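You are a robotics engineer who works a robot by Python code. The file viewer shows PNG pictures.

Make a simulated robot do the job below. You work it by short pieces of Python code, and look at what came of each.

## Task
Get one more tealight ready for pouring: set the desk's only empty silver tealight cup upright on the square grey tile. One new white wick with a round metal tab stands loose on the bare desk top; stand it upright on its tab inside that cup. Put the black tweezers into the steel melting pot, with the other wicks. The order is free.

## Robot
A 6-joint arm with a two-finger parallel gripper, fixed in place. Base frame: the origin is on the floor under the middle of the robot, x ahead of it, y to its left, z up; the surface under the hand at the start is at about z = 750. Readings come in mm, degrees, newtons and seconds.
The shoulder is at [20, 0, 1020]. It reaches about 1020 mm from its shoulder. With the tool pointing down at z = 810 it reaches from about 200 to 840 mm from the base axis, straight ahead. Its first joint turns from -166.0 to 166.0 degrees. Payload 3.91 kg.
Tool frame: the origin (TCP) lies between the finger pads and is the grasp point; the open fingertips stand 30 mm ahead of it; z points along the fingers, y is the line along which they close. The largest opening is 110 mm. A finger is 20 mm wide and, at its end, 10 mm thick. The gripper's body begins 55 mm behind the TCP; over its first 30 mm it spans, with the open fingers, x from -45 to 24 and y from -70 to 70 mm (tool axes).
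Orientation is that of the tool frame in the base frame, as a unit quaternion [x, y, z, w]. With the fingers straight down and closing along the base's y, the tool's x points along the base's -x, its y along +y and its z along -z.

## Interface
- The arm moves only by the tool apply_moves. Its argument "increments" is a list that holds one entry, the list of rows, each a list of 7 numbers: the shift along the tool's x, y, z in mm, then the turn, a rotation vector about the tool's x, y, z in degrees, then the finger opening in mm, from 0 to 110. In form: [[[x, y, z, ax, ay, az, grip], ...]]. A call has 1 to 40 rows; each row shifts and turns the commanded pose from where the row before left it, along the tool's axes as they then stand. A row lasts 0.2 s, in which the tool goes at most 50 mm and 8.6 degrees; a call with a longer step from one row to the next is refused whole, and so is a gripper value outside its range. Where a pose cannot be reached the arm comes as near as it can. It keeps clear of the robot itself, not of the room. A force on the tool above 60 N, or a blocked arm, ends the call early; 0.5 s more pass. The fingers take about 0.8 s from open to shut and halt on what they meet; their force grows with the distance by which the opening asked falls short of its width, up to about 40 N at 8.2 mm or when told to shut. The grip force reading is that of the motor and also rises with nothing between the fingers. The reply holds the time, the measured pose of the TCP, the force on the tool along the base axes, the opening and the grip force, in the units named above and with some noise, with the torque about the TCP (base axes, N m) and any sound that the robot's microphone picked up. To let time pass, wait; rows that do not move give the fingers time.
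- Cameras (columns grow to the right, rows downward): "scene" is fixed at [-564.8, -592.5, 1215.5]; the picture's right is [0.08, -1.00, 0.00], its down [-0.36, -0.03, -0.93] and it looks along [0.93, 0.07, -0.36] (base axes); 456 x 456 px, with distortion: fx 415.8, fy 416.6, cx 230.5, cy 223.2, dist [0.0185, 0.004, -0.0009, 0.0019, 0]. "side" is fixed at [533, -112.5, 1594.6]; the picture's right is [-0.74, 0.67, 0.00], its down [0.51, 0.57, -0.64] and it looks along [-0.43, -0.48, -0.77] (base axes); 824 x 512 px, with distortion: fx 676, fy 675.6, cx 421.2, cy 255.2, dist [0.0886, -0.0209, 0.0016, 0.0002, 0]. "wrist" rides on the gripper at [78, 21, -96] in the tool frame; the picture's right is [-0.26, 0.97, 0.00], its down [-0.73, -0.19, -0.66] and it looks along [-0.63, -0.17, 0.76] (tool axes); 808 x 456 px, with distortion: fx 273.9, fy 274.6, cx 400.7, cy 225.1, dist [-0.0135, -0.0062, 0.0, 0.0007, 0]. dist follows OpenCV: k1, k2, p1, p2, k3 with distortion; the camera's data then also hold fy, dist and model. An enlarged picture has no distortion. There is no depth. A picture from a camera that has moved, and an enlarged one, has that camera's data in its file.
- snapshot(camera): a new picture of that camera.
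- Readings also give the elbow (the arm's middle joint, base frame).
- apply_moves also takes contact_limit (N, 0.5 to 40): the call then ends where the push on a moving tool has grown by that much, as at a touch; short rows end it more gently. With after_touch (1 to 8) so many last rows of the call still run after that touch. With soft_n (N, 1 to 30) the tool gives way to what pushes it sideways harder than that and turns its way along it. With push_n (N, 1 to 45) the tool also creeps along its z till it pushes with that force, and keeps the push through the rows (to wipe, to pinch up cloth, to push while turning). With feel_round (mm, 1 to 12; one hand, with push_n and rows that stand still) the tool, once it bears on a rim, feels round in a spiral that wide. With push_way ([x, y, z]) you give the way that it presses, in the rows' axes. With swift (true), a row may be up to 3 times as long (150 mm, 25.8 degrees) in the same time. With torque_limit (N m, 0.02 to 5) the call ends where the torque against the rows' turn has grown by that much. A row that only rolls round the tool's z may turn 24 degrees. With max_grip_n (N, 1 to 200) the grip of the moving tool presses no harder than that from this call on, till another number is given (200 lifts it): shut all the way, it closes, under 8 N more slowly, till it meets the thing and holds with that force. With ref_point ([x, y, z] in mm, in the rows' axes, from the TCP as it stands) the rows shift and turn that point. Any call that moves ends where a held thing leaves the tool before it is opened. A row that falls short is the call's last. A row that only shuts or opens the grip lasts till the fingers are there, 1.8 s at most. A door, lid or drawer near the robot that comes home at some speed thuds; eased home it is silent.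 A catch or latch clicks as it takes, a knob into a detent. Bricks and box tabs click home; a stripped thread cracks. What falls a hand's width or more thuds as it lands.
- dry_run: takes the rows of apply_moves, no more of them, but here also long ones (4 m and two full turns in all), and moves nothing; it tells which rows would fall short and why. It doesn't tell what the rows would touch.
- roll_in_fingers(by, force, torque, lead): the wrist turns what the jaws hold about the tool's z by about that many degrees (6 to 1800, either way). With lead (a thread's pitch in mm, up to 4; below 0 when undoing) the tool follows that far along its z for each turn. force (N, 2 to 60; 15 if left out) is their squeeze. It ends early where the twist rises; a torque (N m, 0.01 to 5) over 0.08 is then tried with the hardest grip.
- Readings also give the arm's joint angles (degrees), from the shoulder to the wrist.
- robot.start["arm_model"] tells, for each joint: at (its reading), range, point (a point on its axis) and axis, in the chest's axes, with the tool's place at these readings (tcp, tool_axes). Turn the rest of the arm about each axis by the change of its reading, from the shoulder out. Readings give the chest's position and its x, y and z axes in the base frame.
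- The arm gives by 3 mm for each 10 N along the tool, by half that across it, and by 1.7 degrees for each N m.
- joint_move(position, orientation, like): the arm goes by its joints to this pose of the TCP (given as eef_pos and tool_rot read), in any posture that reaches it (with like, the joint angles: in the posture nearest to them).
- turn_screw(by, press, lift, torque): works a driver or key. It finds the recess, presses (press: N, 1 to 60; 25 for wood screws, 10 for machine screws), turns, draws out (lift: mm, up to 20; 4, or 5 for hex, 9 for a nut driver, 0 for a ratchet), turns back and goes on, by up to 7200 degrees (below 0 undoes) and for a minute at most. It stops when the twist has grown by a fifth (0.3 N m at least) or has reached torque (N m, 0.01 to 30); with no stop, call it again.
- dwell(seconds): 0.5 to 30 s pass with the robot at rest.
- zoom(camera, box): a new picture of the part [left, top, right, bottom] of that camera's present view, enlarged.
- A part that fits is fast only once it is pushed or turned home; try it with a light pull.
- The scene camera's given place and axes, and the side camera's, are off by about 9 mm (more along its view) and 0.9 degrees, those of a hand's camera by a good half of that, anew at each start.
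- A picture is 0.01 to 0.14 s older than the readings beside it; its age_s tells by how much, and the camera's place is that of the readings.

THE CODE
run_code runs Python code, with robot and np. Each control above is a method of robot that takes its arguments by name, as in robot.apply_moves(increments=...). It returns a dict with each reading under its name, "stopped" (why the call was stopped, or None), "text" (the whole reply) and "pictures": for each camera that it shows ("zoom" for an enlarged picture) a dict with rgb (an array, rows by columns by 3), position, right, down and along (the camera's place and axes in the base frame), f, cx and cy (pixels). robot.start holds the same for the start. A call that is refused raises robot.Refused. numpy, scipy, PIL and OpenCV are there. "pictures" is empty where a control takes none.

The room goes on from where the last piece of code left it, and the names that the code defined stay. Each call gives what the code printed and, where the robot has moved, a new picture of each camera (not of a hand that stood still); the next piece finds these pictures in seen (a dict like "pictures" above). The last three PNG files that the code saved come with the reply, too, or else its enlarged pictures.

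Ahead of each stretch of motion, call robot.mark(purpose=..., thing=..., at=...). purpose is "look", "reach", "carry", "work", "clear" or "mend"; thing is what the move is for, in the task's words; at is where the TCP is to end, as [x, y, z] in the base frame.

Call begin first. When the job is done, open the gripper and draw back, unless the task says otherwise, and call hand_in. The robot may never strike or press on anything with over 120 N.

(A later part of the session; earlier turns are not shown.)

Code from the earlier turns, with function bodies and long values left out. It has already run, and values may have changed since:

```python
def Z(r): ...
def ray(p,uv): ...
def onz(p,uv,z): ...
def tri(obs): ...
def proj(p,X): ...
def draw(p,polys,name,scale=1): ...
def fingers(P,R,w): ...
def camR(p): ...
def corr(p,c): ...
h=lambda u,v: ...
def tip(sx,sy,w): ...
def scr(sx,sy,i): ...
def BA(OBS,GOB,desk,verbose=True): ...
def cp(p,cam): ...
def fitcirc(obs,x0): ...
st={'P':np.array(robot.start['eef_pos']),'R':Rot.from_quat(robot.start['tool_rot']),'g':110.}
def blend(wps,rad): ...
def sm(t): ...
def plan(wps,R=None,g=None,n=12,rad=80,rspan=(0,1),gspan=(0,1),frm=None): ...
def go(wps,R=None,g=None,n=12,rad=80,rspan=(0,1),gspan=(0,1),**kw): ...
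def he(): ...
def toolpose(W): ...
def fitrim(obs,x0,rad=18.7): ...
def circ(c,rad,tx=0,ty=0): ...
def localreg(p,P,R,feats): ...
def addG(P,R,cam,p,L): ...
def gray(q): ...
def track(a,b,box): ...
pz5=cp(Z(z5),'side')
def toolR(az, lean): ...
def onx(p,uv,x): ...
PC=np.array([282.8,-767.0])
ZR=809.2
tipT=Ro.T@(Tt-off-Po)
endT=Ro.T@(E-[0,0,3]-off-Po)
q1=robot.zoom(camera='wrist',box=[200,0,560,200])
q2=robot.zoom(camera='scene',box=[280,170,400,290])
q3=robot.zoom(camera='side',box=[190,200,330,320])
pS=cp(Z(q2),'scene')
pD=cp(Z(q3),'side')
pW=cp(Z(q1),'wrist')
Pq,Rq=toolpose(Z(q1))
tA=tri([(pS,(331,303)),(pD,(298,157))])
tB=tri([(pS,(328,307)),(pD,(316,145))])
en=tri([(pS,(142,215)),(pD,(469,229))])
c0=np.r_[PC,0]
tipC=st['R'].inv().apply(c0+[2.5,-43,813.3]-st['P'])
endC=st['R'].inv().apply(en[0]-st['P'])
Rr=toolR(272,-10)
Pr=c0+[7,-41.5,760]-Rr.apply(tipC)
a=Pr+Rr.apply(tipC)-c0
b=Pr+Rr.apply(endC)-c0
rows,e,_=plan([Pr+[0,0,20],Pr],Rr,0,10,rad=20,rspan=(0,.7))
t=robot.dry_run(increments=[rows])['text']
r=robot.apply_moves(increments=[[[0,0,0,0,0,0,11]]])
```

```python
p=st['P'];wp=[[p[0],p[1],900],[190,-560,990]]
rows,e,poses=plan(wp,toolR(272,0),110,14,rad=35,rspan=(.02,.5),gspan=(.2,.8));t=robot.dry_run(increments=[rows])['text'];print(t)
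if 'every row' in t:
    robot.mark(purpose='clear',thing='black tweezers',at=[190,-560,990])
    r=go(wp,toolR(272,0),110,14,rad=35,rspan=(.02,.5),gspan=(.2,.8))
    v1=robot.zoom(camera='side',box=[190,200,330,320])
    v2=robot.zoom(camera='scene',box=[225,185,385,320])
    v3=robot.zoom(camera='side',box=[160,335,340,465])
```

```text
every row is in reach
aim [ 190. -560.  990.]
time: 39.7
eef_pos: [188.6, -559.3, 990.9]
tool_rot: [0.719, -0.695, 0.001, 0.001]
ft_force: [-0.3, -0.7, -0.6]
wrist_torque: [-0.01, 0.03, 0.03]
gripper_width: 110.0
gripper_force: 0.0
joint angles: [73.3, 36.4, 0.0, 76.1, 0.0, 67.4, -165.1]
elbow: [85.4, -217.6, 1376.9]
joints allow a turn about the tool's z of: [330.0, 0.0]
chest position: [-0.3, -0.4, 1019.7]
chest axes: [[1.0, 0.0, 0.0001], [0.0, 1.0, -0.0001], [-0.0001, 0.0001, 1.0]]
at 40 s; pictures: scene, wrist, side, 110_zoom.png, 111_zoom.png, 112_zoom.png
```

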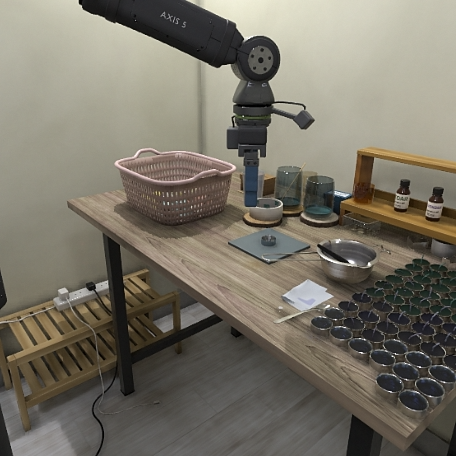

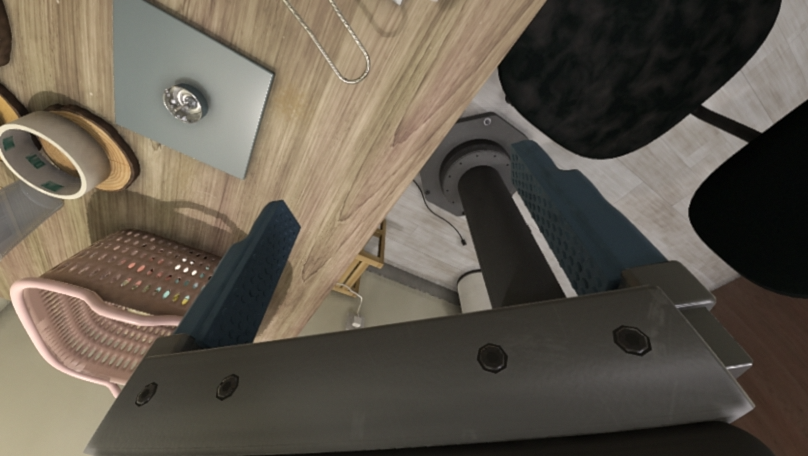

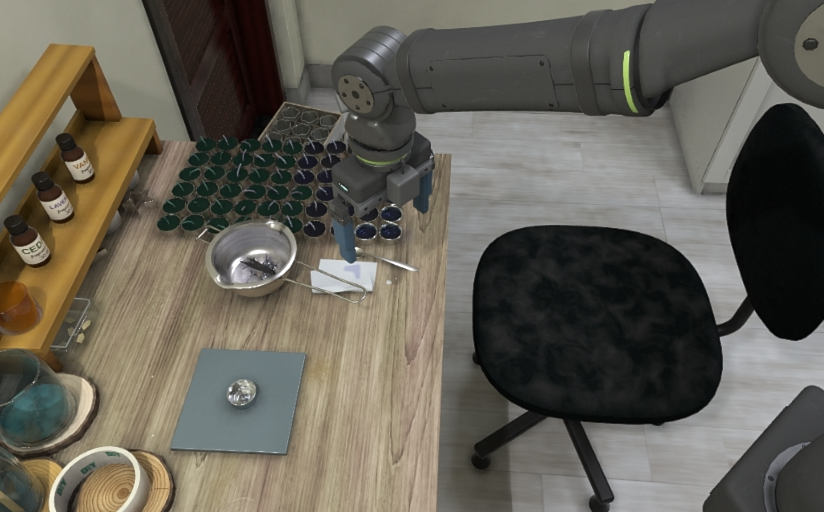

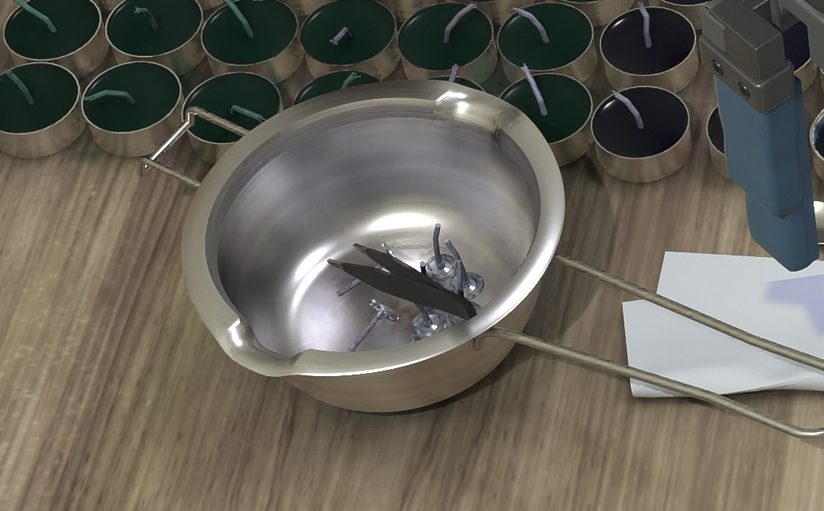

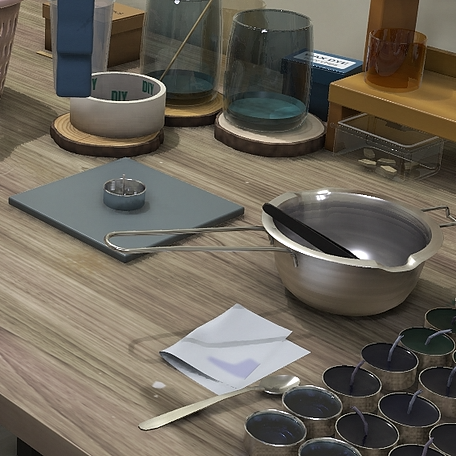

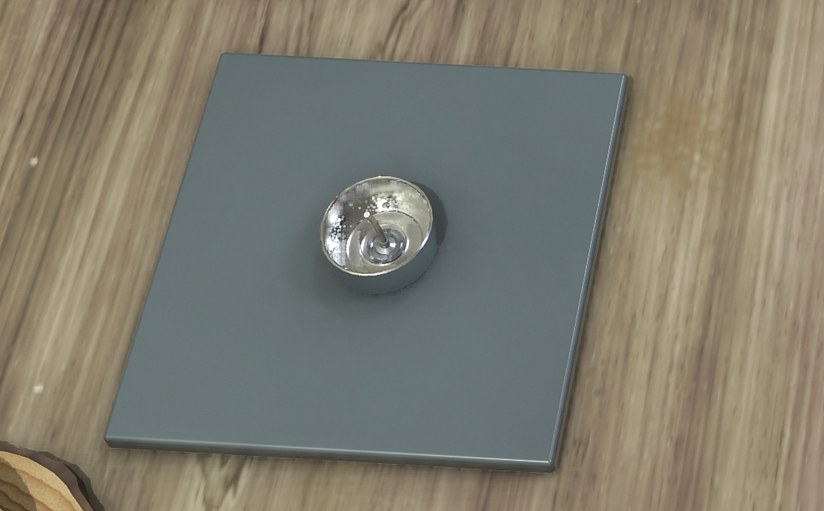

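Request:
hand_in()

```text
Handed in.
```

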